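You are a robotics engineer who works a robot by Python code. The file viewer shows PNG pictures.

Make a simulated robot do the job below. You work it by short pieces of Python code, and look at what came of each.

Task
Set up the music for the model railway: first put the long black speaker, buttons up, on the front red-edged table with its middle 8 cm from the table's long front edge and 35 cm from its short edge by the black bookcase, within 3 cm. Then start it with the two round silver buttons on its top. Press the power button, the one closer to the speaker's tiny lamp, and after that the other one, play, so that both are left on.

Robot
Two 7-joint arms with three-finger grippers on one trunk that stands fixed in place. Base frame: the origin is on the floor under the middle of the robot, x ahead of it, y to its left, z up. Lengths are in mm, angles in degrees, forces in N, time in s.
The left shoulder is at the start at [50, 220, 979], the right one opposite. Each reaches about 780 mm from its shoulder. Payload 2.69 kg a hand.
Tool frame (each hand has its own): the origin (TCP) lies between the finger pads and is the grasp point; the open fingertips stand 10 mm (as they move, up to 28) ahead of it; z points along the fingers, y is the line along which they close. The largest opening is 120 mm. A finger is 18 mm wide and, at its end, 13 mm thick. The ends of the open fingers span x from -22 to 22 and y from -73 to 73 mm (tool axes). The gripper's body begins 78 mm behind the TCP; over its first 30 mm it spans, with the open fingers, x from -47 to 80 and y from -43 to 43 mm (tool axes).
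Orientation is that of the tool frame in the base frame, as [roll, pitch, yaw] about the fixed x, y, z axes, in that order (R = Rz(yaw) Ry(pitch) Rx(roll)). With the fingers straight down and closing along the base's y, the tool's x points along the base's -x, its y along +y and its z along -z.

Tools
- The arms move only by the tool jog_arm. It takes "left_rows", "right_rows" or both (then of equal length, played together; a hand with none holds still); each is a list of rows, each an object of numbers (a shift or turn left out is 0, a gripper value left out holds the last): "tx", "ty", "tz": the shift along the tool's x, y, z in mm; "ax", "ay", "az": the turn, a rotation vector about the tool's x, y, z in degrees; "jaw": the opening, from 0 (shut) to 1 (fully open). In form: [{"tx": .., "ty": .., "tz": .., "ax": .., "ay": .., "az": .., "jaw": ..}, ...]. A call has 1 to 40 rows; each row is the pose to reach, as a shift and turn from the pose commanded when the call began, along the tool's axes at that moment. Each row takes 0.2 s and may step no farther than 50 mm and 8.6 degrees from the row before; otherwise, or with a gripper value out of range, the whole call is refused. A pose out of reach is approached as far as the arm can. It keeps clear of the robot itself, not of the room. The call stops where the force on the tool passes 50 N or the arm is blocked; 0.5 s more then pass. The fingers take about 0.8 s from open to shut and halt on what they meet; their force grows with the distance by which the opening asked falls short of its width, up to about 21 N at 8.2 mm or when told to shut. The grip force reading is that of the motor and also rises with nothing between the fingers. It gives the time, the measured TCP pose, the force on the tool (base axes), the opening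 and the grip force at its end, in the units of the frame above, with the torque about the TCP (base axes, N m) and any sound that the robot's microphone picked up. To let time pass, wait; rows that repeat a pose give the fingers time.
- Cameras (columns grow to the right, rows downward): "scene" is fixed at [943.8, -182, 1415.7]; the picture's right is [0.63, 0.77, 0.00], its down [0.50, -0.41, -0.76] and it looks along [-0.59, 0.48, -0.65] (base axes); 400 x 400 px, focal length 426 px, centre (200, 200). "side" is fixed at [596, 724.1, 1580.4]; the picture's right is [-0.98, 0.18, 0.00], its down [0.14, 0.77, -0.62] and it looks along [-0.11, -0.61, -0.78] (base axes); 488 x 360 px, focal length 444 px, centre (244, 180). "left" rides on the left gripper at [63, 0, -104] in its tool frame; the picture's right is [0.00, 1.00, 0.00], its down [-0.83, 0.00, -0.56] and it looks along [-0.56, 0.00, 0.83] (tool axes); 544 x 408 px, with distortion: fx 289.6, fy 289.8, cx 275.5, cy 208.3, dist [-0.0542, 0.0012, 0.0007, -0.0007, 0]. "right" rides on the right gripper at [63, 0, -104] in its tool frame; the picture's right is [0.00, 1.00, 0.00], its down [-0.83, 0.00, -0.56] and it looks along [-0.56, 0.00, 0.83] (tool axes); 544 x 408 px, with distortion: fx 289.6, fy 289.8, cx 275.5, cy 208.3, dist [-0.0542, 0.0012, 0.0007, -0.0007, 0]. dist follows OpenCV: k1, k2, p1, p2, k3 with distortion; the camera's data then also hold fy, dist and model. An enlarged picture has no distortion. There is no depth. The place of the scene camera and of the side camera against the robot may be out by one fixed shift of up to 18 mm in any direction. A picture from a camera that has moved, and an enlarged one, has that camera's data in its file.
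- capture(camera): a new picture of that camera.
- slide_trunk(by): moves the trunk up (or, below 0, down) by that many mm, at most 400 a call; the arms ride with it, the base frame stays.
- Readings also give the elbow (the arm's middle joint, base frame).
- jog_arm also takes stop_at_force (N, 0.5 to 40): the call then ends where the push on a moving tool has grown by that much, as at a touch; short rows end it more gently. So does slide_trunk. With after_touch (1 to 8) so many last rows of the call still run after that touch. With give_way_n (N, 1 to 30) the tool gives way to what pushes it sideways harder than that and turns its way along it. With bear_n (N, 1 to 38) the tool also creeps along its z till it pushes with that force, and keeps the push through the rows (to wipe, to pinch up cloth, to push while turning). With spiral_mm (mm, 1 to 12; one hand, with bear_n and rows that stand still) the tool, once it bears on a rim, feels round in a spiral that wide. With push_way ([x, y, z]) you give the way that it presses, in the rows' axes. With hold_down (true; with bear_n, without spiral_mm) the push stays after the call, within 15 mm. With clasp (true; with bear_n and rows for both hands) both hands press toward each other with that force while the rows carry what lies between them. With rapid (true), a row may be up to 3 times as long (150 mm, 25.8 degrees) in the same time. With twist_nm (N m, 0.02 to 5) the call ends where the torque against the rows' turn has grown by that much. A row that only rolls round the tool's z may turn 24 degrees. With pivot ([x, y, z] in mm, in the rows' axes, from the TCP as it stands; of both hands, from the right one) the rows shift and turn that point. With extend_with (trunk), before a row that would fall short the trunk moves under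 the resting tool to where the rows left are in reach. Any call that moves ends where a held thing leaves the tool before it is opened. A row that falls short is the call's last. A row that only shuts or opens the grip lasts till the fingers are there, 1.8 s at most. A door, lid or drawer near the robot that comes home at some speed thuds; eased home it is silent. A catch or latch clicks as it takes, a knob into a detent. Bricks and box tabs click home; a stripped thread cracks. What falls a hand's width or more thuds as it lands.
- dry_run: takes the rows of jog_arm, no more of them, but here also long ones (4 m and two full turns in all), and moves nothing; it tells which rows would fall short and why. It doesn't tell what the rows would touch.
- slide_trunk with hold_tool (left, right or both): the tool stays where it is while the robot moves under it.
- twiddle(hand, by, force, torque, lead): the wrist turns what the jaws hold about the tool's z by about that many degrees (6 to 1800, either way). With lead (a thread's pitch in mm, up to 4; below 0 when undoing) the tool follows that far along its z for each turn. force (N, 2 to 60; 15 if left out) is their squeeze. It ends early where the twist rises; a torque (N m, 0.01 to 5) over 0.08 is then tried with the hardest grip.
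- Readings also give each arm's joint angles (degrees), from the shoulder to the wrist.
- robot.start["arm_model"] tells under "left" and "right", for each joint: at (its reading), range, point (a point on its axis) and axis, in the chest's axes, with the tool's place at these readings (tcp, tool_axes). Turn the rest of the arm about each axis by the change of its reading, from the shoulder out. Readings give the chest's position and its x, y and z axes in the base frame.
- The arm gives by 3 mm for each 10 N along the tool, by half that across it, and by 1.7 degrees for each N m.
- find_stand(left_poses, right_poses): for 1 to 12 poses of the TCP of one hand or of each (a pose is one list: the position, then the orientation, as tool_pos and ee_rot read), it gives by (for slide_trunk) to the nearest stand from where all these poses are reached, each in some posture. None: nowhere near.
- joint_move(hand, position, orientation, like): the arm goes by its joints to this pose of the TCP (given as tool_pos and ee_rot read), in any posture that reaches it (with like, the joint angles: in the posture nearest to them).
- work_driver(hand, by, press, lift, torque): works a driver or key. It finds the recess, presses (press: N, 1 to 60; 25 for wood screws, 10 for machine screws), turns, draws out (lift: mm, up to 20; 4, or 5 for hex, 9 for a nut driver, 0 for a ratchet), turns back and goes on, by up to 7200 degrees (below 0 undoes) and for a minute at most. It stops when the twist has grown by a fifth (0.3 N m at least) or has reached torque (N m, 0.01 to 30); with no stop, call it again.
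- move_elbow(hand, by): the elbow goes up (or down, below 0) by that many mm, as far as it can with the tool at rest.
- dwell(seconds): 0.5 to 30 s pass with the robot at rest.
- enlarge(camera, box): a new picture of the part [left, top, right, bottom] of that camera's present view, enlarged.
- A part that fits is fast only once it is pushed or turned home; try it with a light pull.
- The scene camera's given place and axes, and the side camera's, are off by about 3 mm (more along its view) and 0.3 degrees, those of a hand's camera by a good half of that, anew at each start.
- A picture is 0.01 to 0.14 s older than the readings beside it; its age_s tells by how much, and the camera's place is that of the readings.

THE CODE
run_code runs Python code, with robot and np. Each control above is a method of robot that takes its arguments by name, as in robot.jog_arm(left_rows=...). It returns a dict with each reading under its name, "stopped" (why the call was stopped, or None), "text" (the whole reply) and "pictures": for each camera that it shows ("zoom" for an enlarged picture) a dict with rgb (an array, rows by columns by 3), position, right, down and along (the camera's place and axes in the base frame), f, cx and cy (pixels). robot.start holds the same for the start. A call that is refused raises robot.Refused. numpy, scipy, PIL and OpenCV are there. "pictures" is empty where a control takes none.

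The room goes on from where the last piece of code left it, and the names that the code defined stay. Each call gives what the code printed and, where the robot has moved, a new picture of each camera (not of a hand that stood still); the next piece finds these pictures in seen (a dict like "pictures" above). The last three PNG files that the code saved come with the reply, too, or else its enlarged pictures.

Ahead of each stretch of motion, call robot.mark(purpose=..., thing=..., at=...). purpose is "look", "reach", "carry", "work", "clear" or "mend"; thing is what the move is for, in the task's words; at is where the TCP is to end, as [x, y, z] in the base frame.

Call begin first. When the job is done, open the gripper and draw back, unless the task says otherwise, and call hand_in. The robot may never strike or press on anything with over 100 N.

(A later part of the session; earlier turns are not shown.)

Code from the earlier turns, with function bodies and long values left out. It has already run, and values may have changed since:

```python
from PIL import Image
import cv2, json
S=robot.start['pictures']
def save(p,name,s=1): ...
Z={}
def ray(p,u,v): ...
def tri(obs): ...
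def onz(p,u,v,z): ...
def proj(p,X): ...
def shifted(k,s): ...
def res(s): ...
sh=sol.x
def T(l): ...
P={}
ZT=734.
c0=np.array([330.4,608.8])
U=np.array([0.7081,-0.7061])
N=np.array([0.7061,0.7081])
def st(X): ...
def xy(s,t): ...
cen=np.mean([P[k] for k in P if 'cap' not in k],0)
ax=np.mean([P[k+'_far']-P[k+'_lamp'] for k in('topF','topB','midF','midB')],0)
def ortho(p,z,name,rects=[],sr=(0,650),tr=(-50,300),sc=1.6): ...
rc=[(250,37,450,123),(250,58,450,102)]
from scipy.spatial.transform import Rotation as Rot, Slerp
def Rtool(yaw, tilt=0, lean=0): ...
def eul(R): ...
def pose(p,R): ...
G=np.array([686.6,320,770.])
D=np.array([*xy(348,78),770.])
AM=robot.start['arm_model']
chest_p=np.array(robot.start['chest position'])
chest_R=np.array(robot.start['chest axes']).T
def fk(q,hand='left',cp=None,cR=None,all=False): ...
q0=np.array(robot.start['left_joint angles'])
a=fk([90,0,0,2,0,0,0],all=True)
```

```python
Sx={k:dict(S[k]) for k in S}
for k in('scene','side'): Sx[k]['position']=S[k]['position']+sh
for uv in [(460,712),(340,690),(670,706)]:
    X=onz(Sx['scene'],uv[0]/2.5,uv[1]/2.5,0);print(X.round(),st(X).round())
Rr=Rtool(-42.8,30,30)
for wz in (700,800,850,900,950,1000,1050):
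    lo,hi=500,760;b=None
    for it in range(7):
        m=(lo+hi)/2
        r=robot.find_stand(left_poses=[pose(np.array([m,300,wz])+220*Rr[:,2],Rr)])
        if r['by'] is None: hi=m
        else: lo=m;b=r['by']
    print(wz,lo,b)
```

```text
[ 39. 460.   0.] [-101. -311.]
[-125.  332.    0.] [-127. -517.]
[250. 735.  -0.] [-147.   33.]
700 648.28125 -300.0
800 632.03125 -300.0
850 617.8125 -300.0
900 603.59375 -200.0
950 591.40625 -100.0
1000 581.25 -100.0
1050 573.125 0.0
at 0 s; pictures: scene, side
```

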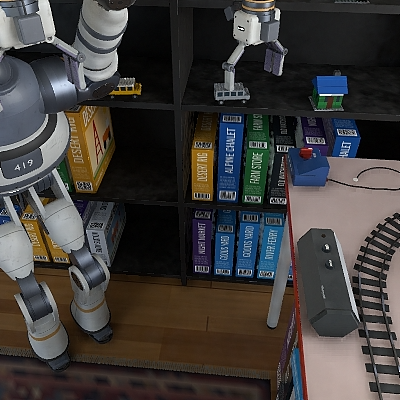

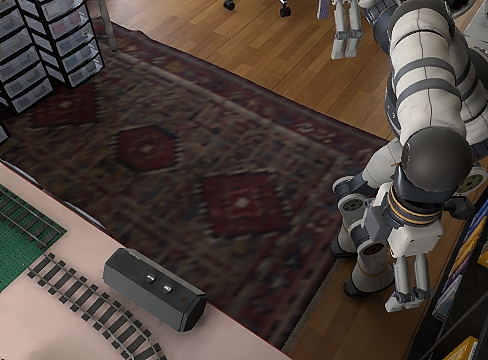

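```python
def Rof(e): return Rot.from_euler('xyz',e,degrees=True).as_matrix()
cur_p=np.array(robot.start['left_tool_pos']);cur_R=Rof(robot.start['left_ee_rot'])
def intool(p,u,v,y,tp,tR):
    o,d=ray(p,u,v);o=tR.T@(o-tp);d=tR.T@d
    return (o+d*(y-o[1])/d[1]).round(1)
for uv in [(278,333),(299,400),(153,460),(194,540)]: print(intool(S['left'],uv[0]/2,uv[1]/2,-60,cur_p,cur_R))
for uv in [(843,273),(820,343),(1000,392),(955,480),(812,383),(795,440),(935,515),(895,588)]: print(intool(S['left'],uv[0]/2,uv[1]/2,60,cur_p,cur_R))
def row(p,R,p0,R0,jaw=None):
    t=R0.T@(np.array(p)-p0);a=Rot.from_matrix(R0.T@R).as_rotvec(degrees=True)
    d=dict(tx=t[0],ty=t[1],tz=t[2],ax=a[0],ay=a[1],az=a[2])
    if jaw is not None:d['jaw']=jaw
    return {k:float(v) for k,v in d.items()}
for tilt,lean in [(0,30),(10,30),(20,30),(30,30),(30,0),(30,10),(30,15)]:
    Rg=Rtool(-42.8,tilt,lean);Rd=Rtool(-54,tilt,lean)
    L=[(G-100*Rg[:,2],Rg),(G-20*Rg[:,2],Rg),(G-20*Rg[:,2]+[0,0,30],Rg),(D-20*Rd[:,2]+[0,0,30],Rd),(D-20*Rd[:,2],Rd),(D-28*Rd[:,2]+[0,0,70],Rd)]
    r=robot.dry_run(left_rows=[row(p,R,cur_p,cur_R) for p,R in L]);print(tilt,lean,r['text'])
Z['f1']=robot.enlarge(camera='scene',box=[200,0,300,100])['pictures']['zoom']
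Z['f2']=robot.enlarge(camera='side',box=[350,190,488,320])['pictures']['zoom']
save(Z['f1'],'a.png',2);save(Z['f2'],'b.png',2)
```

```text
[  9.  -60.   11.5]
[ -9.1 -60.   12.3]
[ 10.8 -60.  -36.4]
[ -6.6 -60.  -36. ]
[23.1 60.   8.8]
[ 6.4 60.  10.5]
[ 24.8  60.  -40.5]
[  9.3  60.  -40.1]
[-3.2 60.   9.2]
[-19.6  60.    9.7]
[  1.8  60.  -39.6]
[-16.   60.  -38.9]
0 30 left hand would fall short: row 1 (row 1: the arm would meet the other arm; short by 147.0 mm and 20.0 degrees; another posture of the arm reaches the last pose; with extend_with the robot looks for a place from which the rows are in reach)
10 30 every row is in reach
20 30 every row is in reach
30 30 every row is in reach
30 0 left hand would fall short: row 2, 3, 4, 5, 6 (row 2: the arm is stretched; short by 66.0 mm and 0.0 degrees; no clear posture reaches the last pose from here; it does with the tool turned by [15.0, -21.0, 15.0] degrees about the base axes; with extend_with the robot looks for a place from which the rows are in reach)
30 10 every row is in reach
30 15 every row is in reach
at 0 s; pictures: scene, side, a.png, b.png
```

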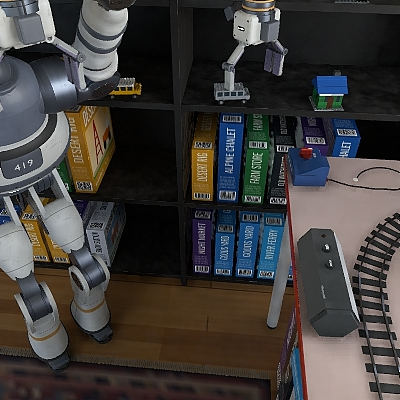

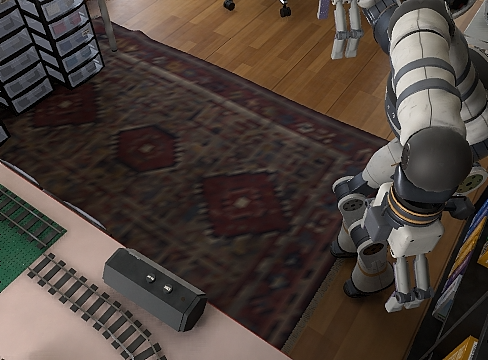

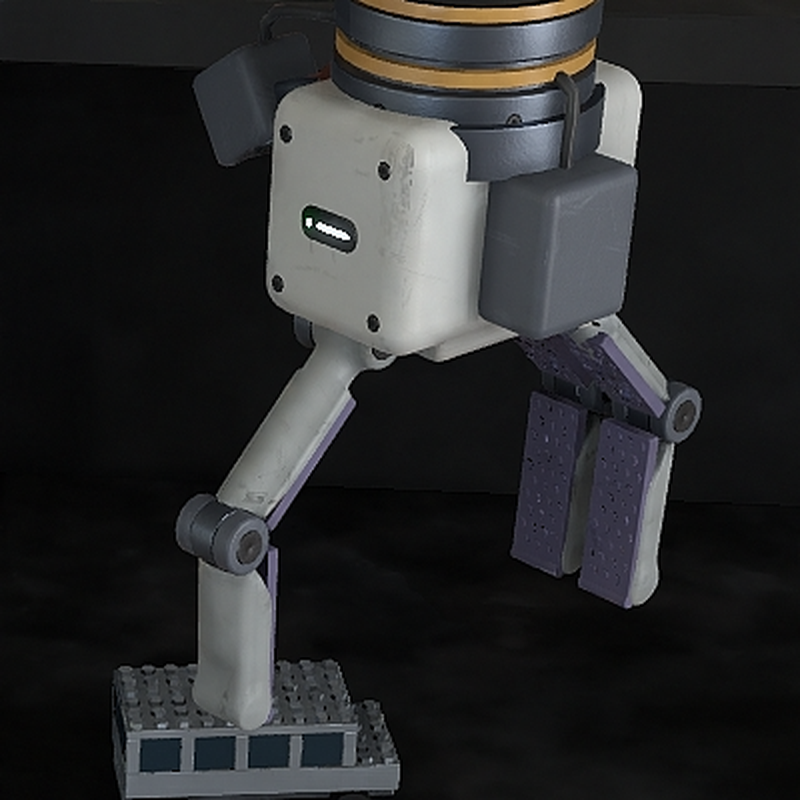

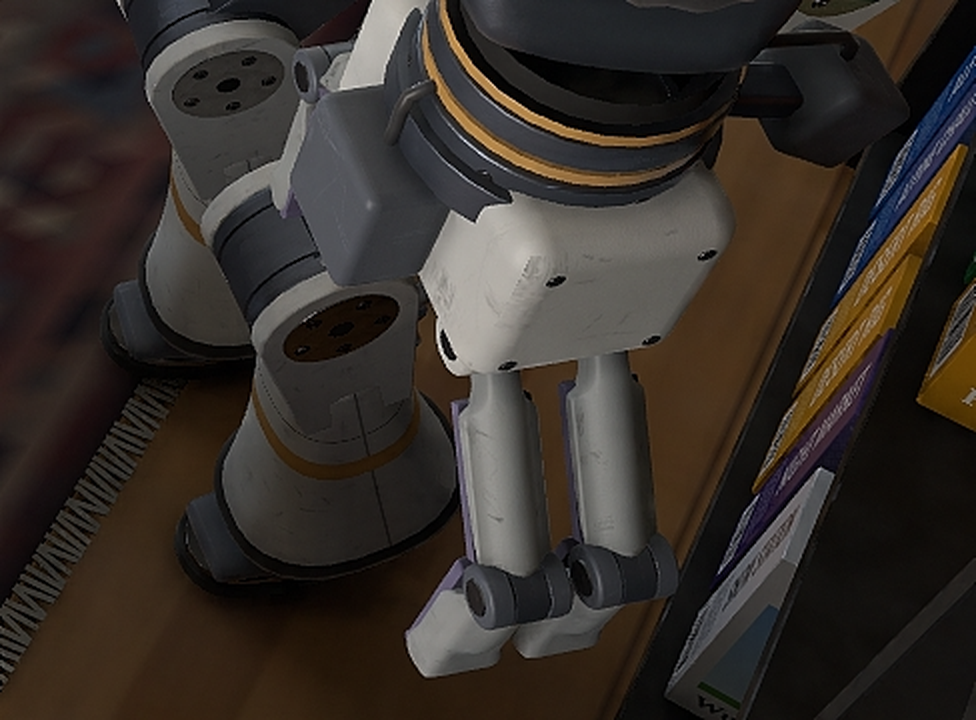

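```python
cmd_p=cur_p.copy();cmd_R=cur_R.copy()
def ease(n):
    t=np.arange(1,n+1)/n
    return 0.5*(1-np.cos(np.pi*t))*0.75+0.25*t
def bez(ps,s):
    ps=[np.array(p,float) for p in ps]
    while len(ps)>1: ps=[a*(1-s)+b*s for a,b in zip(ps[:-1],ps[1:])]
    return ps[0]
def curve(ps,R0,R1,n,j0=None,j1=None,rs=(0,1)):
    sl=Slerp([0,1],Rot.from_matrix([R0,R1]));out=[]
    for s in ease(n):
        k=float(np.clip((s-rs[0])/(rs[1]-rs[0]),0,1))
        out.append((bez(ps,s),sl(k).as_matrix(),None if j1 is None else j0+(j1-j0)*s))
    return out
def rows(L): return [row(p,R,cmd_p,cmd_R,j) for p,R,j in L]
def steps(L):
    ps=[cmd_p]+[l[0] for l in L];Rs=[cmd_R]+[l[1] for l in L]
    return np.linalg.norm(np.diff(ps,axis=0),axis=1).round(1),np.array([np.degrees(Rot.from_matrix(a.T@b).magnitude()) for a,b in zip(Rs[:-1],Rs[1:])]).round(1)
def go(L,**kw):
    global cmd_p,cmd_R,last
    last=robot.jog_arm(left_rows=rows(L),**kw)
    if last['stopped'] is None: cmd_p,cmd_R=np.array(L[-1][0],float),L[-1][1]
    else: cmd_p,cmd_R=np.array(last['left_tool_pos']),Rof(last['left_ee_rot'])
    print('\n'.join(l for l in last['text'].split('\n') if not l.startswith('right')))
    print('cmd',cmd_p.round(1),eul(cmd_R).round(1))
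    return last
YG=-42.8;TILT=20
Rg=Rtool(YG,TILT,30);R00=Rtool(YG,0,30)
G=np.array([686.7,320.0,770.3])
pg=G-22*R00[:,2]+4.4*R00[:,0]
pre=pg-70*Rg[:,2]
L1=curve([cmd_p,pg-190*Rg[:,2]+[-40,20,0],pre],cmd_R,Rg,13,1,0.88)
L2=curve([pre,pg],Rg,Rg,5)
print(pg,pre,steps(L1))
print(robot.dry_run(left_rows=rows(L1+L2))['text'])
```

```text
[675.99773425 314.91851323 789.35255888] [636.08489741 307.05347721 846.31839658] (array([14.9, 24.8, 32.9, 38.8, 42. , 42.6, 40.9, 37.5, 32.9, 27.5, 21.5,
       15.3,  8.8]), array([1.8, 3. , 4.2, 5.2, 5.9, 6.3, 6.5, 6.3, 5.9, 5.2, 4.2, 3. , 1.8]))
every row is in reach
at 0 s; pictures: scene, side
```

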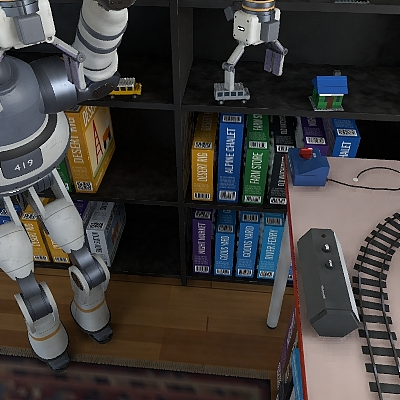

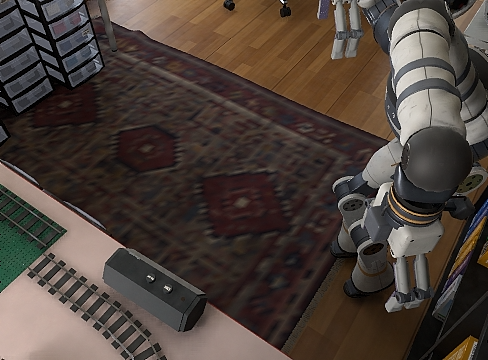

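```python
robot.mark(purpose='reach',thing='long black speaker',at=[float(a) for a in pg])
r=go(L1)
```

```text
clock: 3.3
left_tool_pos: [636.9, 308.3, 845.5]
left_ee_rot: [148.6, 17.3, 127.2]
left_force: [0.2, -0.4, 0.3]
left_torque: [0.01, -0.02, 0.0]
left_opening: 106.2
left_grip_force: 0.1
left_joint angles: [153.3, -13.6, -32.4, 79.4, 62.3, -30.3, -97.5]
left_elbow: [292.9, 170.6, 1132.5]
left joints allow a turn about the tool's z of: [160.0, -20.0]
trunk travel left (down, up): [-350.0, 88.0]
chest position: [32.2, 0.3, 986.4]
chest axes: [[0.8998, 0.0, -0.4362], [0.0, 1.0, 0.0], [0.4362, 0.0, 0.8998]]
cmd [636.1 307.1 846.3] [148.4  17.2 126.9]
at 3 s; pictures: scene, left, side
```

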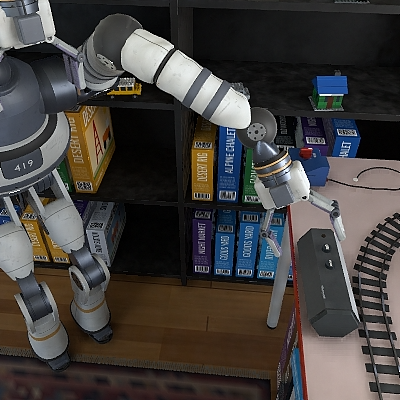

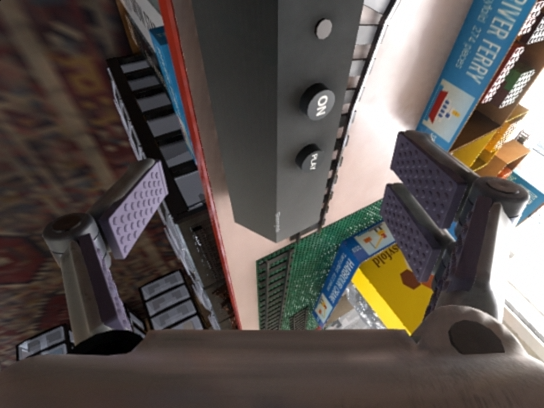

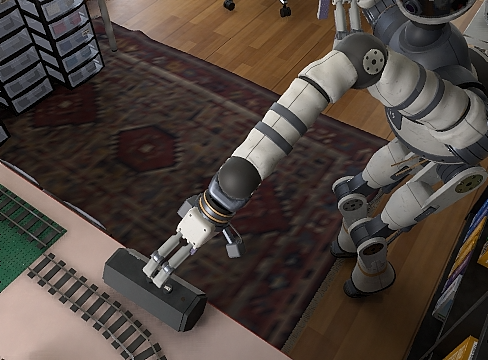

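```python
def spk_pts(c,yaw):
    R=Rot.from_euler('z',yaw,degrees=True).as_matrix()
    hexa=[(43*np.cos(a),43*np.sin(a)) for a in np.radians(np.arange(0,360,60))]
    A=[c+R@[-92,y,z] for y,z in hexa];B=[c+R@[92,y,z] for y,z in hexa]
    return A,B,[c+R@[0.3,0,44],c+R@[-40,0,44],c+R@[-74.8,0,38.4]]
def overlay(p,c,yaw,name,s=2):
    im=cv2.resize(np.asarray(p['rgb']).astype('uint8'),None,fx=s,fy=s,interpolation=cv2.INTER_CUBIC)
    A,B,bt=spk_pts(c,yaw);f=lambda X:tuple(int(round(a)) for a in proj(p,X)*s)
    def ln(a,b):
        q=[a+(b-a)*t for t in np.linspace(0,1,12)]
        for x,y in zip(q[:-1],q[1:]): cv2.line(im,f(x),f(y),(0,255,0),1)
    for i in range(6): ln(A[i],B[i]);ln(A[i],A[i-1]);ln(B[i],B[i-1])
    for b in bt: cv2.circle(im,f(b),3,(255,0,0),-1)
    Image.fromarray(im).save(name)
pl=seen['left'];PRE=dict(pl)
overlay(pl,G,YG,'a.png')
tp=np.array(last['left_tool_pos']);tR=Rof(last['left_ee_rot'])
for uv in [(160,161),(168,193)]: print(intool(pl,*uv,-53,tp,tR))
```

```text
[  8.2 -53.   17.1]
[ -9.  -53.   17.4]
at 3 s; pictures: a.png
```

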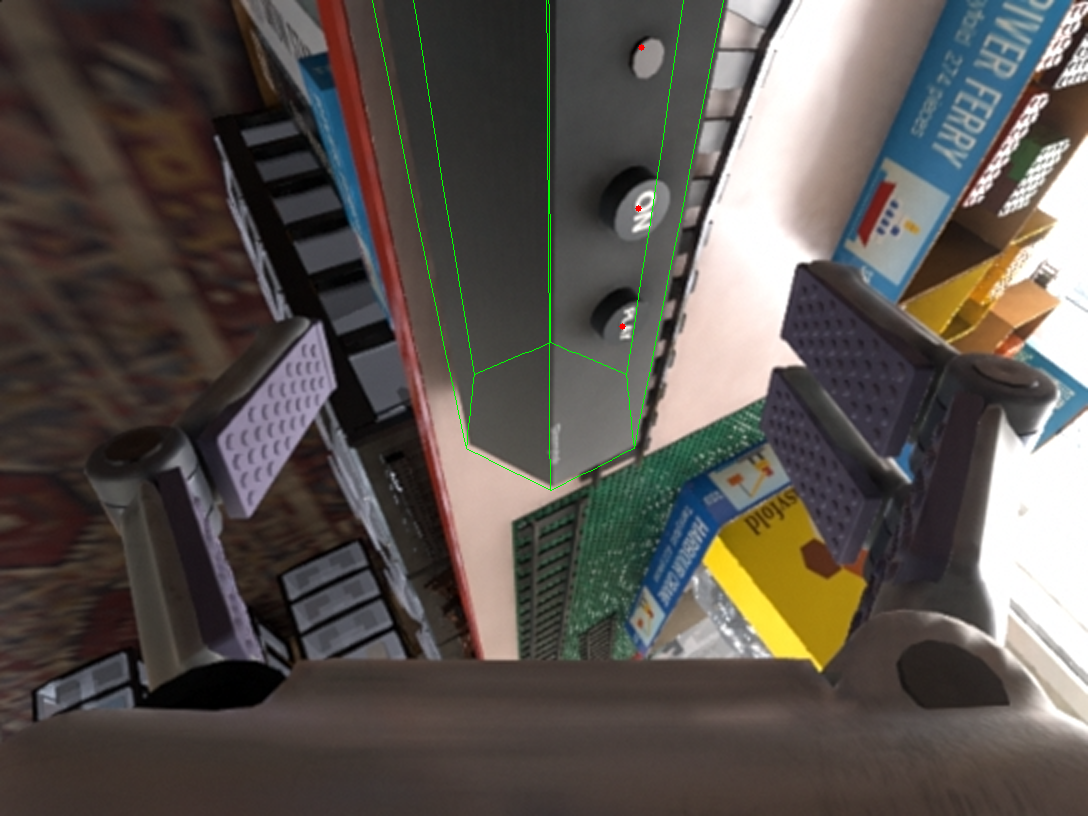

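```python
pg=G-23*R00[:,2]+4.4*R00[:,0]
L2=curve([cmd_p,pg],Rg,Rg,6)
r=go(L2+[(pg,Rg,0.0)])
```

```text
clock: 6.0
left_tool_pos: [675.4, 314.6, 790.8]
left_ee_rot: [148.4, 17.2, 126.7]
left_force: [-1.0, -0.2, 2.3]
left_torque: [0.01, 0.19, 0.17]
left_opening: 76.3
left_grip_force: 21.1
left_joint angles: [140.5, -9.4, -33.6, 64.3, 60.2, -29.4, -92.1]
left_elbow: [323.7, 188.2, 1076.4]
left joints allow a turn about the tool's z of: [150.0, -270.0]
trunk travel left (down, up): [-350.0, 88.0]
chest position: [31.9, 0.2, 986.4]
chest axes: [[0.9, 0.0, -0.436], [0.0, 1.0, 0.0001], [0.436, -0.0001, 0.9]]
cmd [675.7 314.6 790.2] [148.4  17.2 126.9]
at 6 s; pictures: scene, left, side
```

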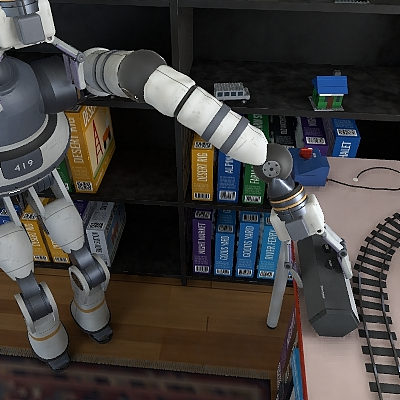

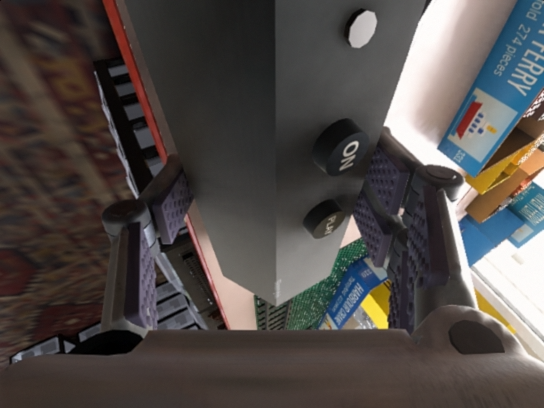

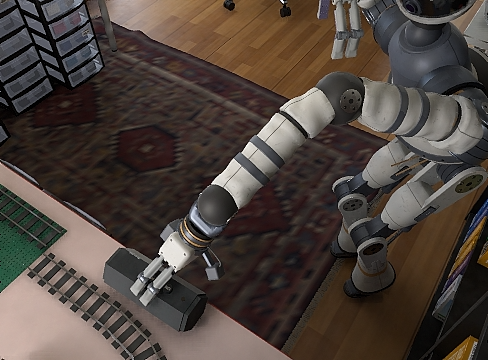

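```python
GR=dict(seen['left'])
YD=-55.;D=np.array([*xy(349.5,79.5),G[2]])
Rd=Rtool(YD,TILT,30);R0d=Rtool(YD,0,30)
pd=D-23*R0d[:,2]+4.4*R0d[:,0]
up=np.array([0,0,1.])
L3=curve([cmd_p,cmd_p+55*up,pd+45*up,pd+10*up],Rg,Rd,12,rs=(0.15,0.9))
print(steps(L3));d=robot.dry_run(left_rows=rows(L3+[(pd-3*up,Rd,None)]));print(d['text'])
if 'every row' in d['text']:
    robot.mark(purpose='carry',thing='long black speaker',at=[float(a) for a in pd])
    r=go(L3)
    overlay(r['pictures']['left'] if 'left' in r['pictures'] else robot.capture(camera='left')['pictures']['left'],D+10*up,YD,'a.png')
    Z['sc']=robot.enlarge(camera='scene',box=[270,180,400,310])['pictures']['zoom']
    overlay(shifted('sc',sh),D+10*up,YD,'b.png')
```

```text
(array([ 5.3,  8.5, 11.2, 14.3, 17.6, 19.9, 19.9, 17.4, 13.3,  9.2,  6. ,
        3.5]), array([0. , 0. , 0.4, 1.6, 1.8, 1.9, 1.9, 1.8, 1.6, 1.2, 0. , 0. ]))
every row is in reach
clock: 8.9
left_tool_pos: [621.9, 416.5, 799.6]
left_ee_rot: [148.6, 17.0, 114.7]
left_force: [0.5, -0.1, -6.0]
left_torque: [-0.03, 0.08, 0.01]
left_opening: 76.3
left_grip_force: 20.7
left_joint angles: [149.4, 10.8, -26.9, 72.3, 62.4, -31.7, -128.8]
left_elbow: [299.4, 289.7, 1114.0]
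left joints allow a turn about the tool's z of: [120.0, -300.0]
trunk travel left (down, up): [-350.0, 88.0]
chest position: [32.8, 0.4, 988.8]
chest axes: [[0.9008, -0.0001, -0.4343], [0.0, 1.0, -0.0002], [0.4343, 0.0002, 0.9008]]
cmd [622.1 415.3 800.2] [148.4  17.2 114.7]
at 9 s; pictures: scene, left, side, a.png, b.png
```

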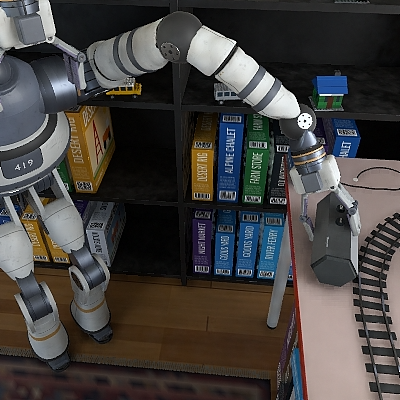

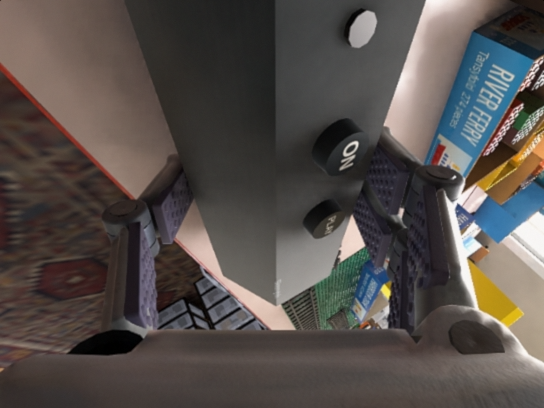

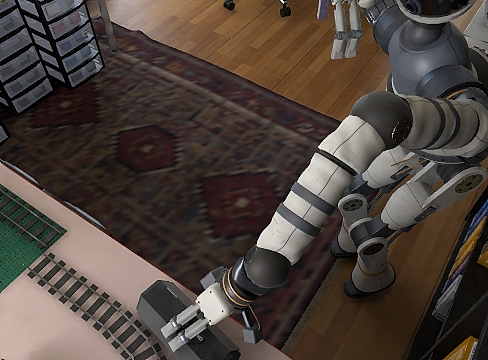

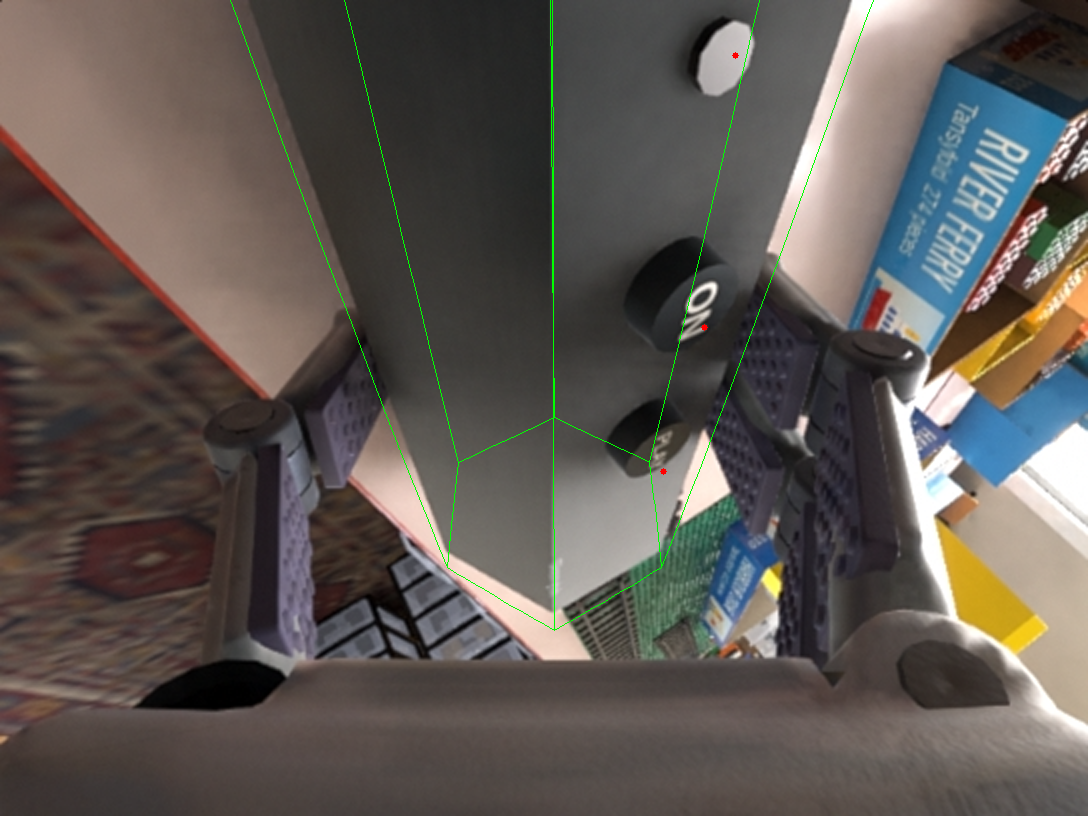

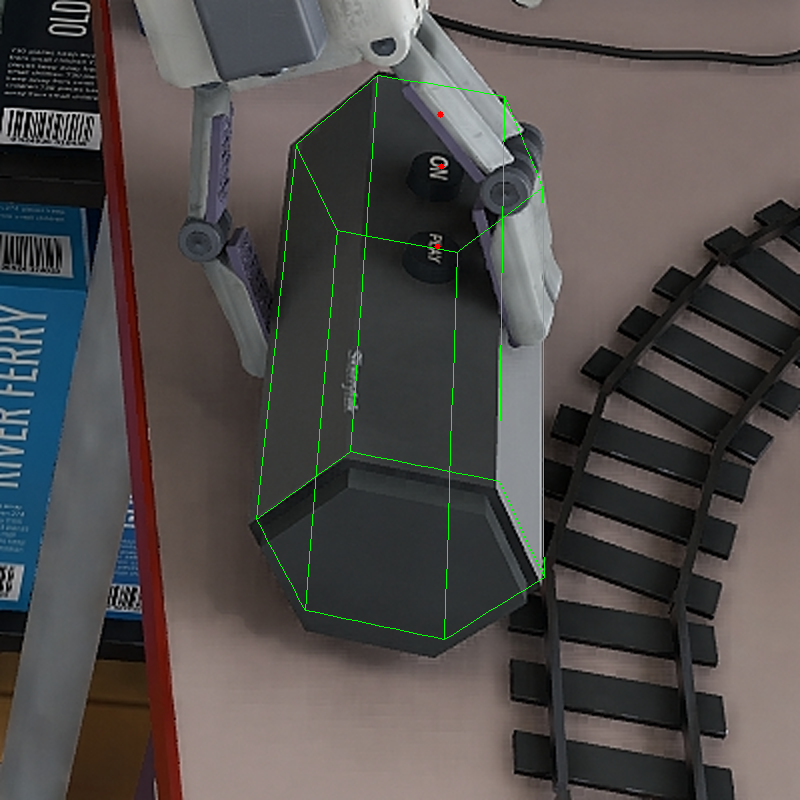

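```python
L4=[(pd+h*up,Rd,None) for h in (6.5,3.5,1.5,0,-1,-2)]
r=go(L4,stop_at_force=7)
```

```text
clock: 10.6
left_tool_pos: [621.3, 417.5, 790.2]
left_ee_rot: [148.4, 17.2, 114.7]
left_force: [-1.0, -0.7, -2.4]
left_torque: [-0.23, -0.17, 0.01]
left_opening: 76.3
left_grip_force: 20.9
left_joint angles: [148.7, 11.6, -25.8, 72.3, 62.6, -30.6, -129.7]
left_elbow: [300.8, 289.0, 1110.4]
left joints allow a turn about the tool's z of: [120.0, -300.0]
trunk travel left (down, up): [-350.0, 88.0]
chest position: [32.6, 0.3, 988.7]
chest axes: [[0.9009, 0.0, -0.4341], [0.0, 1.0, -0.0001], [0.4341, 0.0001, 0.9009]]
stopped in row 6 (left hand): the force on the tool changed by as much as was asked; the commanded pose now lies on the row's line, as far along as the tool got
cmd [621.3 417.5 790.2] [148.4  17.2 114.7]
at 11 s; pictures: scene, left, side
```

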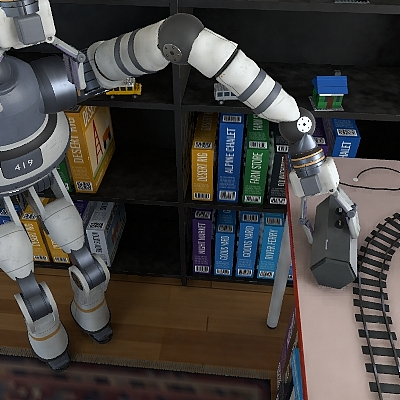

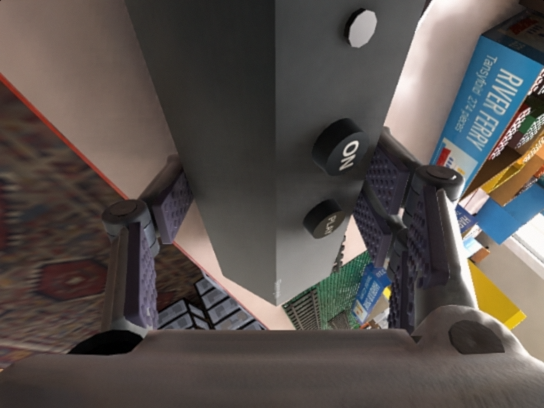

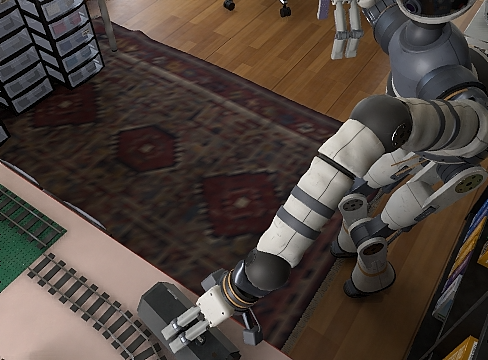

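```python
cmd_p=np.array([pd[0],pd[1],last['left_tool_pos'][2]]);cmd_R=Rd
Rc=Rtool(YD,10,30)
pc=pd-62*R0d[:,2]+20*R0d[:,0]
Rp=Rtool(YD,0,28)
L5=[(cmd_p.copy(),Rd,0.83)]+[(p,R,0.83) for p,R,_ in curve([cmd_p,pc],Rd,Rc,6,rs=(0.2,1))]
A,B,bt=spk_pts(D,YD)
tipc=np.array([0,-10,25.])
T_=[(bt[1]+15*up-Rp@tipc,Rp,None),(bt[1]-6*up-Rp@tipc,Rp,None),(bt[0]+15*up-Rp@tipc,Rp,None),(bt[0]-6*up-Rp@tipc,Rp,None)]
d=robot.dry_run(left_rows=rows(L5+T_));print(d['text'])
if 'every row' in d['text']:
    robot.mark(purpose='clear',thing='long black speaker',at=[float(a) for a in pc])
    r=go(L5)
```

```text
every row is in reach
clock: 13.4
left_tool_pos: [585.0, 413.4, 844.4]
left_ee_rot: [149.7, 8.6, 120.1]
left_force: [0.3, 0.8, 0.4]
left_torque: [0.01, -0.01, 0.0]
left_opening: 99.0
left_grip_force: 0.0
left_joint angles: [156.9, -0.6, -34.9, 83.0, 56.7, -32.1, -118.3]
left_elbow: [286.8, 232.3, 1153.2]
left joints allow a turn about the tool's z of: [140.0, -300.0]
trunk travel left (down, up): [-350.0, 88.0]
chest position: [32.5, 0.2, 988.8]
chest axes: [[0.9009, 0.0, -0.434], [0.0, 1.0, 0.0], [0.434, 0.0, 0.9009]]
cmd [585.2 413.9 843.9] [149.6   8.6 120. ]
at 13 s; pictures: scene, left, side
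```

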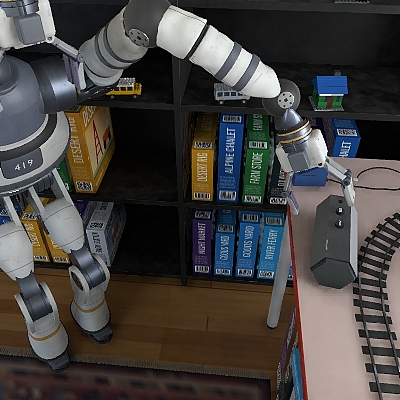

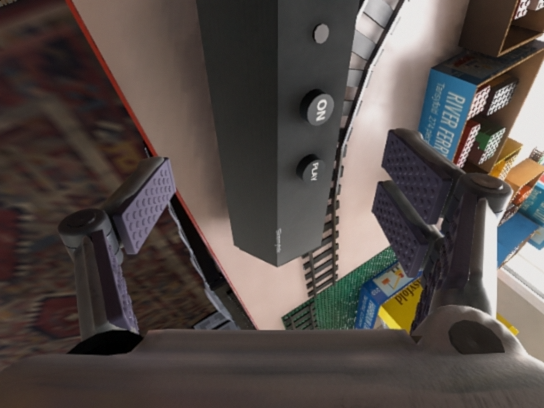

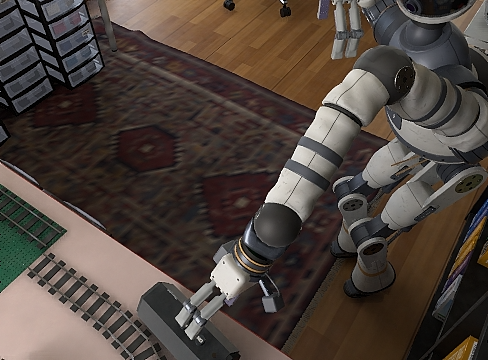

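```python
Z['sc']=robot.enlarge(camera='scene',box=[305,185,375,255])['pictures']['zoom']
Z['si']=robot.enlarge(camera='side',box=[135,275,250,360])['pictures']['zoom']
Z['le']=robot.enlarge(camera='left',box=[190,10,440,198])['pictures']['zoom']
overlay(shifted('sc',sh),D,YD,'a.png');overlay(shifted('si',sh),D,YD,'b.png');overlay(Z['le'],D,YD,'c.png')
```

```text
at 13 s; pictures: a.png, b.png, c.png
```

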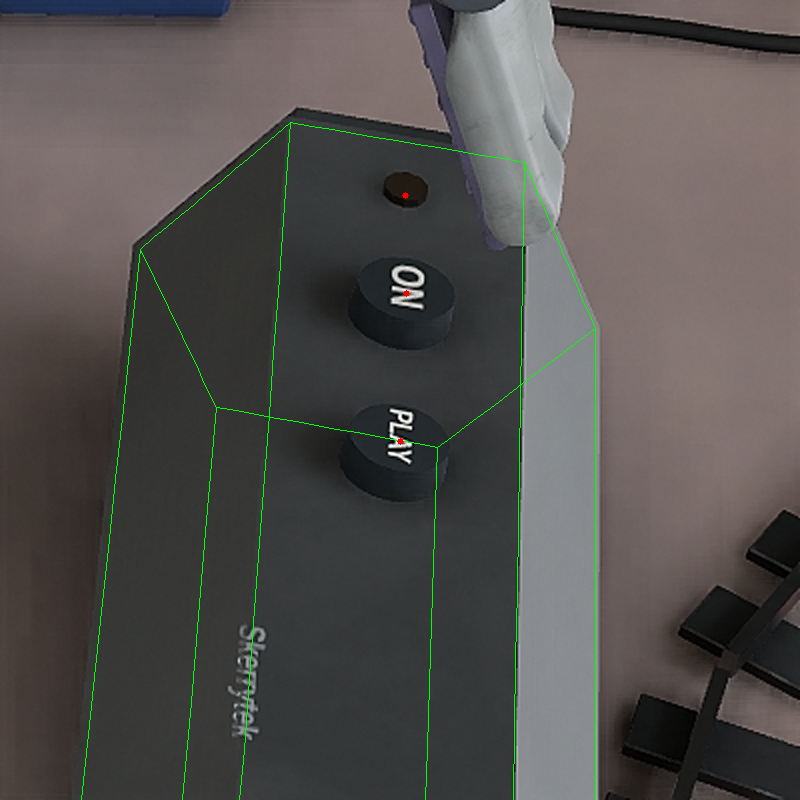

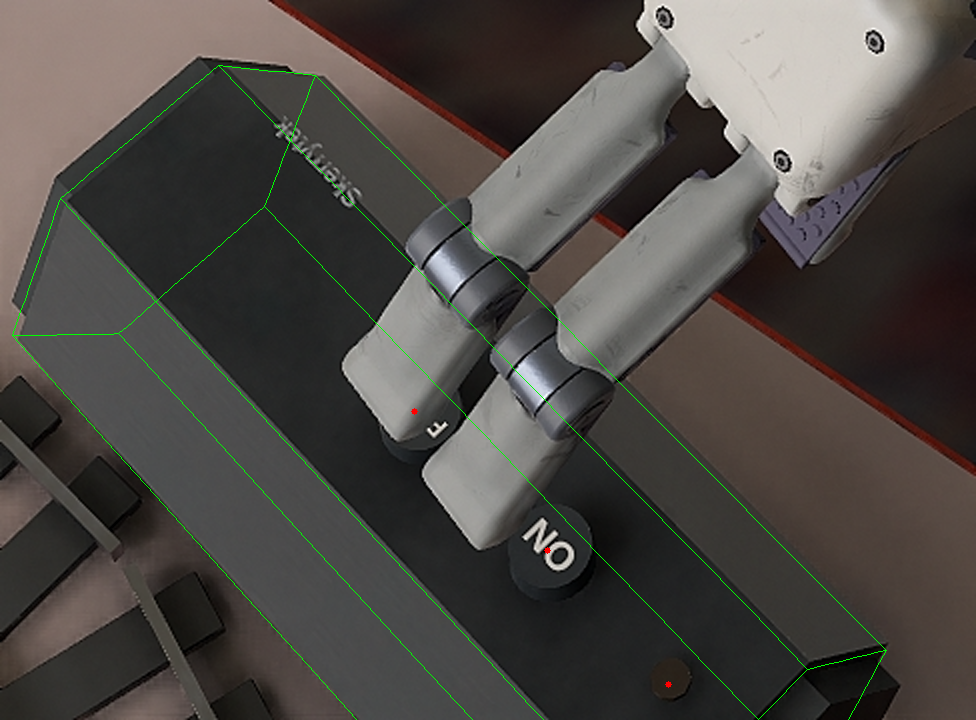

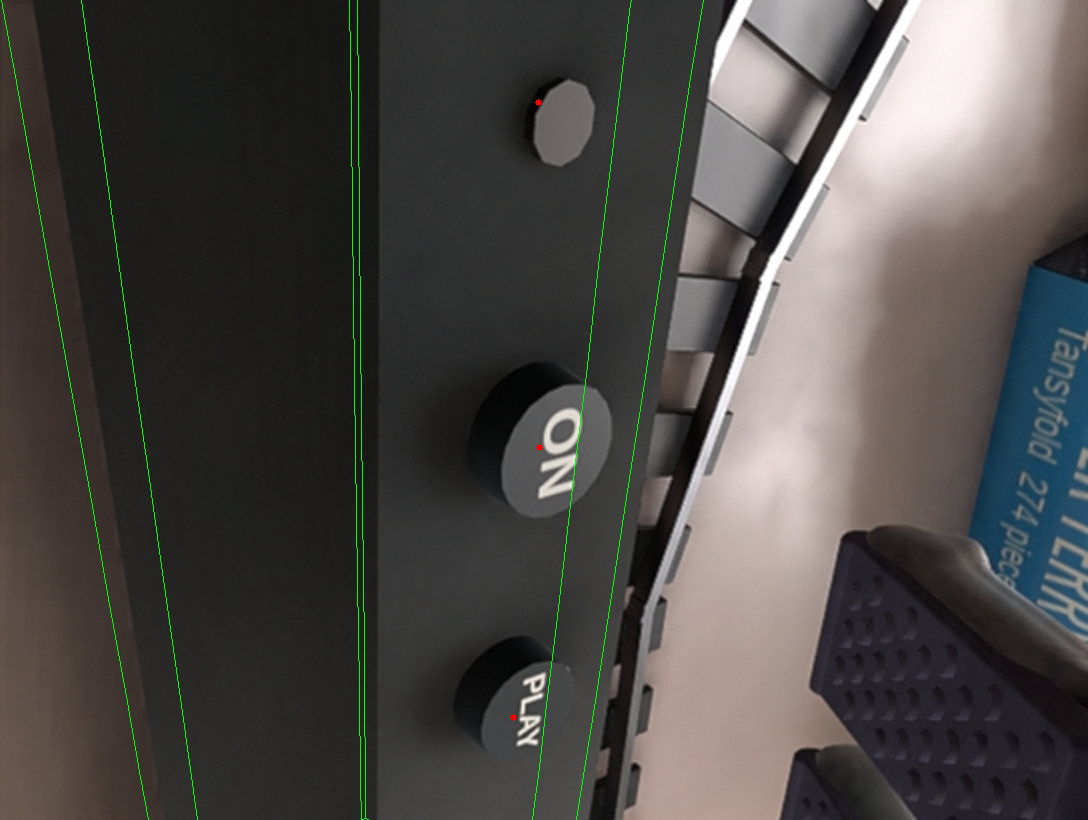

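```python
ON,e=T([('sc',407,288,2),('si',550,546,2),('le',557,450,2)]);print(ON,e)
PL,e=T([('sc',400,436,2),('le',529,711,2)]);print(PL,e,st(PL))
print('diam',np.linalg.norm(onz(shifted('sc',sh),359/2,283/2,ON[2])-onz(shifted('sc',sh),455/2,295/2,ON[2])))
ph=ON+16*up-Rp@tipc
L6=curve([cmd_p,(cmd_p+ph)/2+18*up,ph],cmd_R,Rp,7,0.83,0.0)
print(ph,steps(L6))
# lowest fingertip height over the speaker's top along the way
for p,R,j in L6:
    h=j*60;tz=28-(55-np.sqrt(55**2-(h-19.3)**2))
    c=p+R@[0,-h-13,tz];c2=p+R@[0,-h,tz];Rs=Rot.from_euler('z',YD,degrees=True).as_matrix()
    print(round(j,2),(Rs.T@(c-D)).round(1),(Rs.T@(c2-D)).round(1))
```

```text
[611.  451.3 816.2] [array([-0.1,  0.5,  0.6]), array([ 0.7,  0.1, -0. ]), array([-0.6, -0.6, -0.6])]
[634.3 419.4 815.3] [array([0.6, 0.7, 0.5]), array([-0.6, -0.7, -0.5])] [348.92693  80.46965]
diam 16.81807336088235
[608.6184685  449.63243369 858.96840545] (array([4.7, 8.3, 9.6, 9.2, 7.9, 6.2, 3.4]), array([0.7, 1.4, 1.9, 2.1, 1.9, 1.4, 0.7]))
0.77 [-22.2 -80.6  29.7] [-22.2 -69.3  36.2]
0.65 [-24.5 -67.6  36.2] [-24.5 -56.3  42.6]
0.5 [-27.9 -51.1  43.9] [-27.9 -39.7  50.2]
0.33 [-32. -34.  51.] [-32.  -22.6  57.3]
0.18 [-35.9 -19.   56.3] [-35.9  -7.6  62.5]
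0.06 [-38.7  -8.3  59.5] [-38.7   3.2  65.6]
0.0 [-40.2  -2.8  60.9] [-40.2   8.7  67. ]
at 13 s; pictures: none, as the robot has not moved
```

```python
robot.mark(purpose='reach',thing='power button',at=[float(a) for a in ph])
r=go(L6)
Z['sc']=robot.enlarge(camera='scene',box=[305,170,375,240])['pictures']['zoom']
Z['si']=robot.enlarge(camera='side',box=[155,290,250,360])['pictures']['zoom']
Z['le']=robot.enlarge(camera='left',box=[170,90,370,240])['pictures']['zoom']
def markp(p,Xs,name,s=2):
    im=cv2.resize(np.asarray(p['rgb']).astype('uint8'),None,fx=s,fy=s,interpolation=cv2.INTER_CUBIC)
    for X,c in zip(Xs,[(255,0,0),(0,255,0),(0,128,255),(255,255,0)]): cv2.circle(im,tuple(int(round(a)) for a in proj(p,X)*s),3,c,-1)
    Image.fromarray(im).save(name)
tp=np.array(last['left_tool_pos']);tR=Rof(last['left_ee_rot'])
Xs=[ON,tp+tR@tipc,PL]
markp(shifted('sc',sh),Xs,'a.png');markp(shifted('si',sh),Xs,'b.png');markp(Z['le'],Xs,'c.png')
```

```text
clock: 15.1
left_tool_pos: [607.6, 448.4, 861.3]
left_ee_rot: [152.2, -0.1, 124.9]
left_force: [-0.2, 0.1, 0.6]
left_torque: [0.02, 0.02, -0.01]
left_opening: 0.0
left_grip_force: 15.5
left_joint angles: [145.6, -2.1, -47.6, 62.0, 46.6, -46.8, -98.2]
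left_elbow: [314.8, 230.7, 1108.1]
left joints allow a turn about the tool's z of: [120.0, -280.0]
trunk travel left (down, up): [-350.0, 88.0]
chest position: [32.6, 0.2, 988.8]
chest axes: [[0.9009, 0.0, -0.434], [0.0, 1.0, 0.0], [0.434, 0.0, 0.9009]]
cmd [608.6 449.6 859. ] [152.   0. 125.]
at 15 s; pictures: scene, left, side, a.png, b.png, c.png
```

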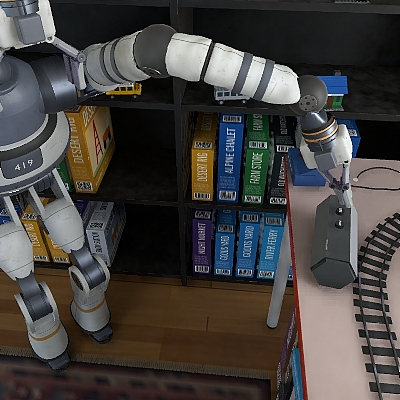

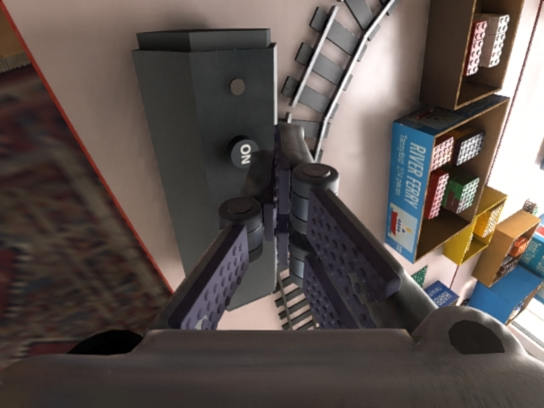

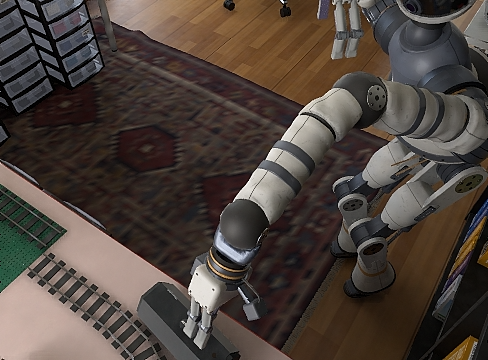

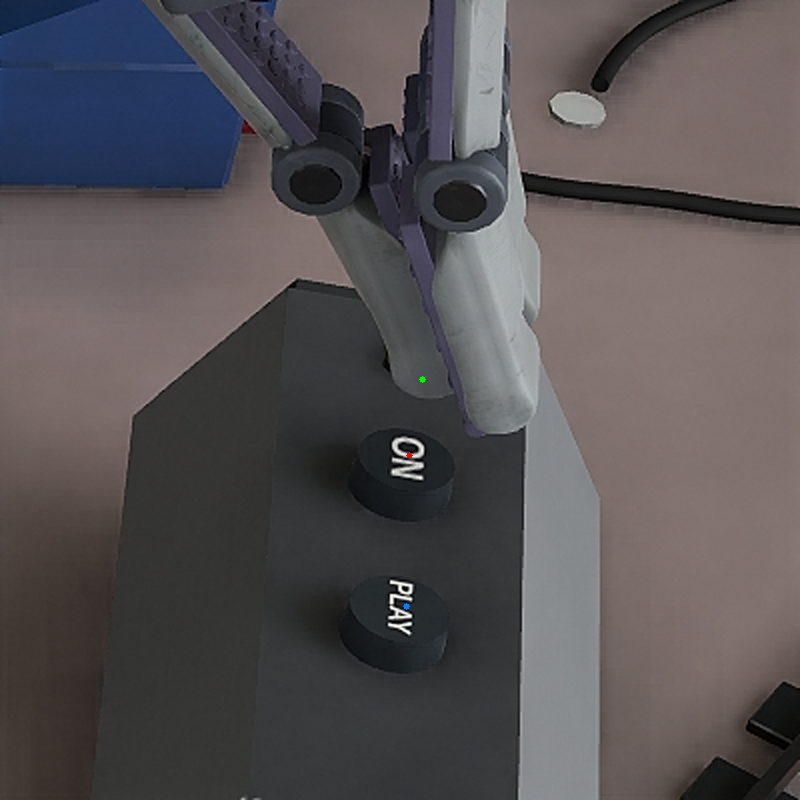

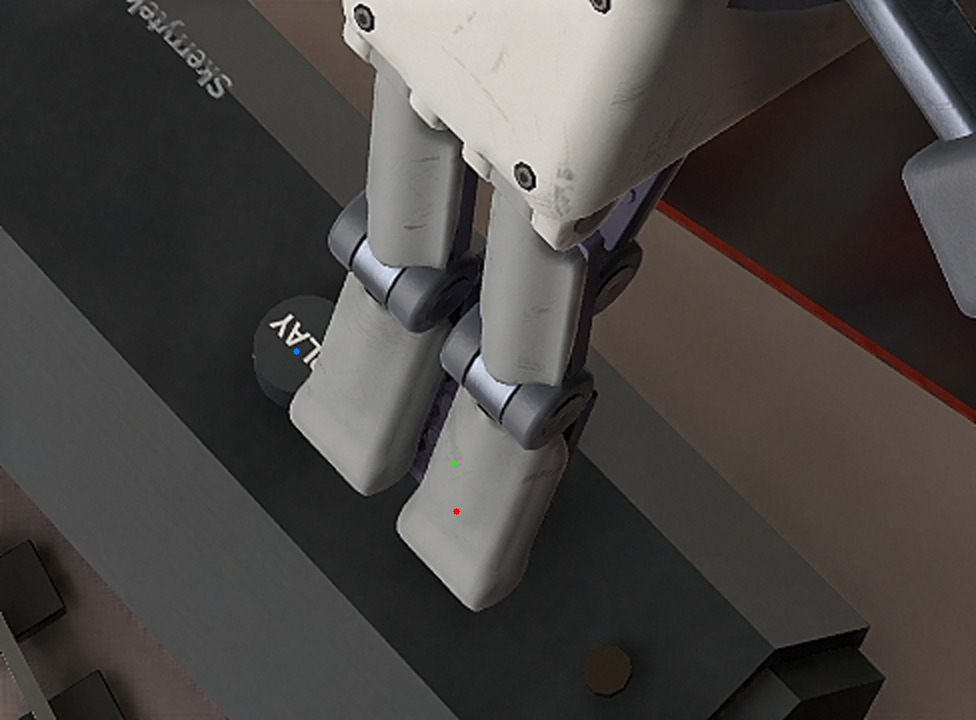

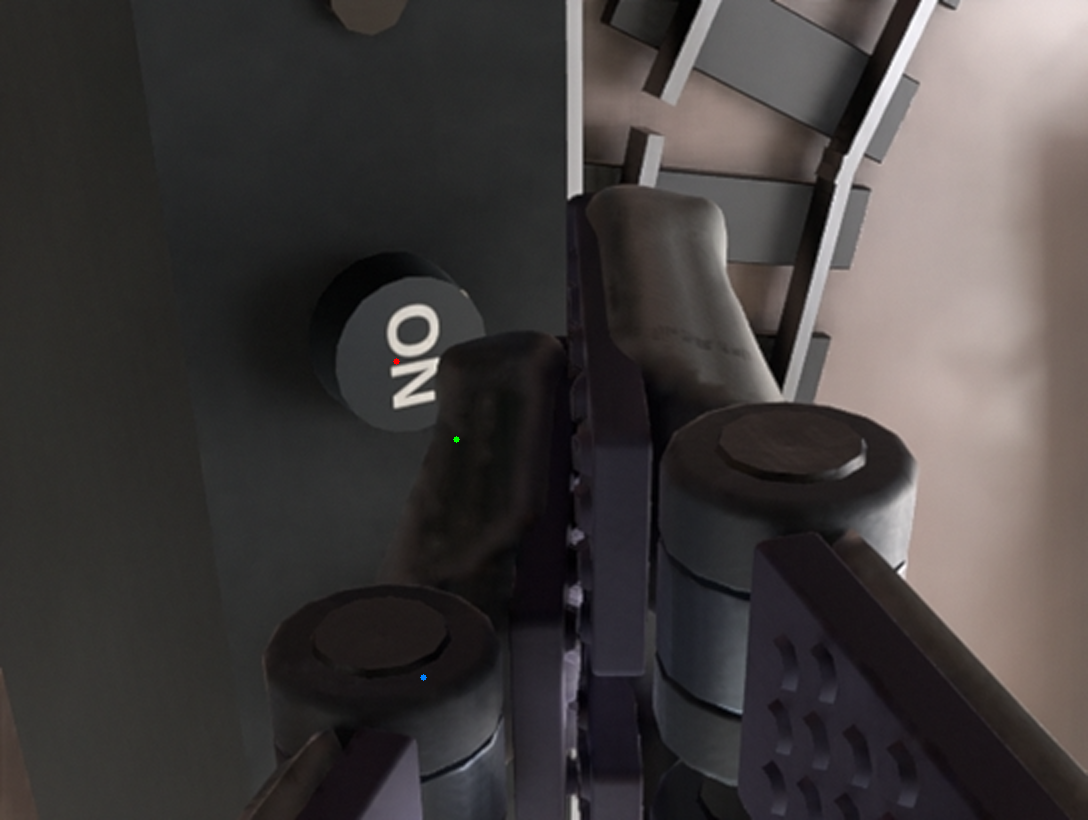

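```python
Nn=Rot.from_euler('z',YD,degrees=True).as_matrix()[:,1]
p_on=ON+0.8*Nn-Rp@tipc
hs=[11,6,3,1,-0.5,-2,-3.5,-5,-6.5,-8,-9.5]
L7=[(p_on+h*up,Rp,None) for h in hs]+[(p_on+(hs[-1]+h)*up,Rp,None) for h in (6,14,19)]
robot.mark(purpose='work',thing='power button',at=[float(a) for a in p_on-3*up])
r=go(L7,stop_at_force=8,after_touch=3)
Z['sc']=robot.enlarge(camera='scene',box=[305,170,375,240])['pictures']['zoom']
Z['si']=robot.enlarge(camera='side',box=[155,290,250,360])['pictures']['zoom']
Z['le']=robot.enlarge(camera='left',box=[170,50,370,200])['pictures']['zoom']
save(Z['sc'],'a.png',2);save(Z['si'],'b.png',2);save(Z['le'],'c.png',2)
```

```text
clock: 18.4
left_tool_pos: [609.0, 450.4, 854.4]
left_ee_rot: [152.1, 0.0, 124.9]
left_force: [0.0, 0.2, -0.1]
left_torque: [-0.03, -0.02, -0.03]
left_opening: 0.0
left_grip_force: 15.5
left_joint angles: [144.8, -2.3, -48.2, 62.2, 48.2, -46.3, -99.0]
left_elbow: [313.0, 229.8, 1102.3]
left joints allow a turn about the tool's z of: [120.0, -280.0]
trunk travel left (down, up): [-350.0, 88.0]
chest position: [32.4, -0.2, 987.2]
chest axes: [[0.9003, 0.0001, -0.4353], [0.0, 1.0, 0.0001], [0.4353, -0.0001, 0.9003]]
heard: click
cmd [609.3 450.1 852.5] [152.   0. 125.]
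at 18 s; pictures: scene, left, side, a.png, b.png, c.png
```

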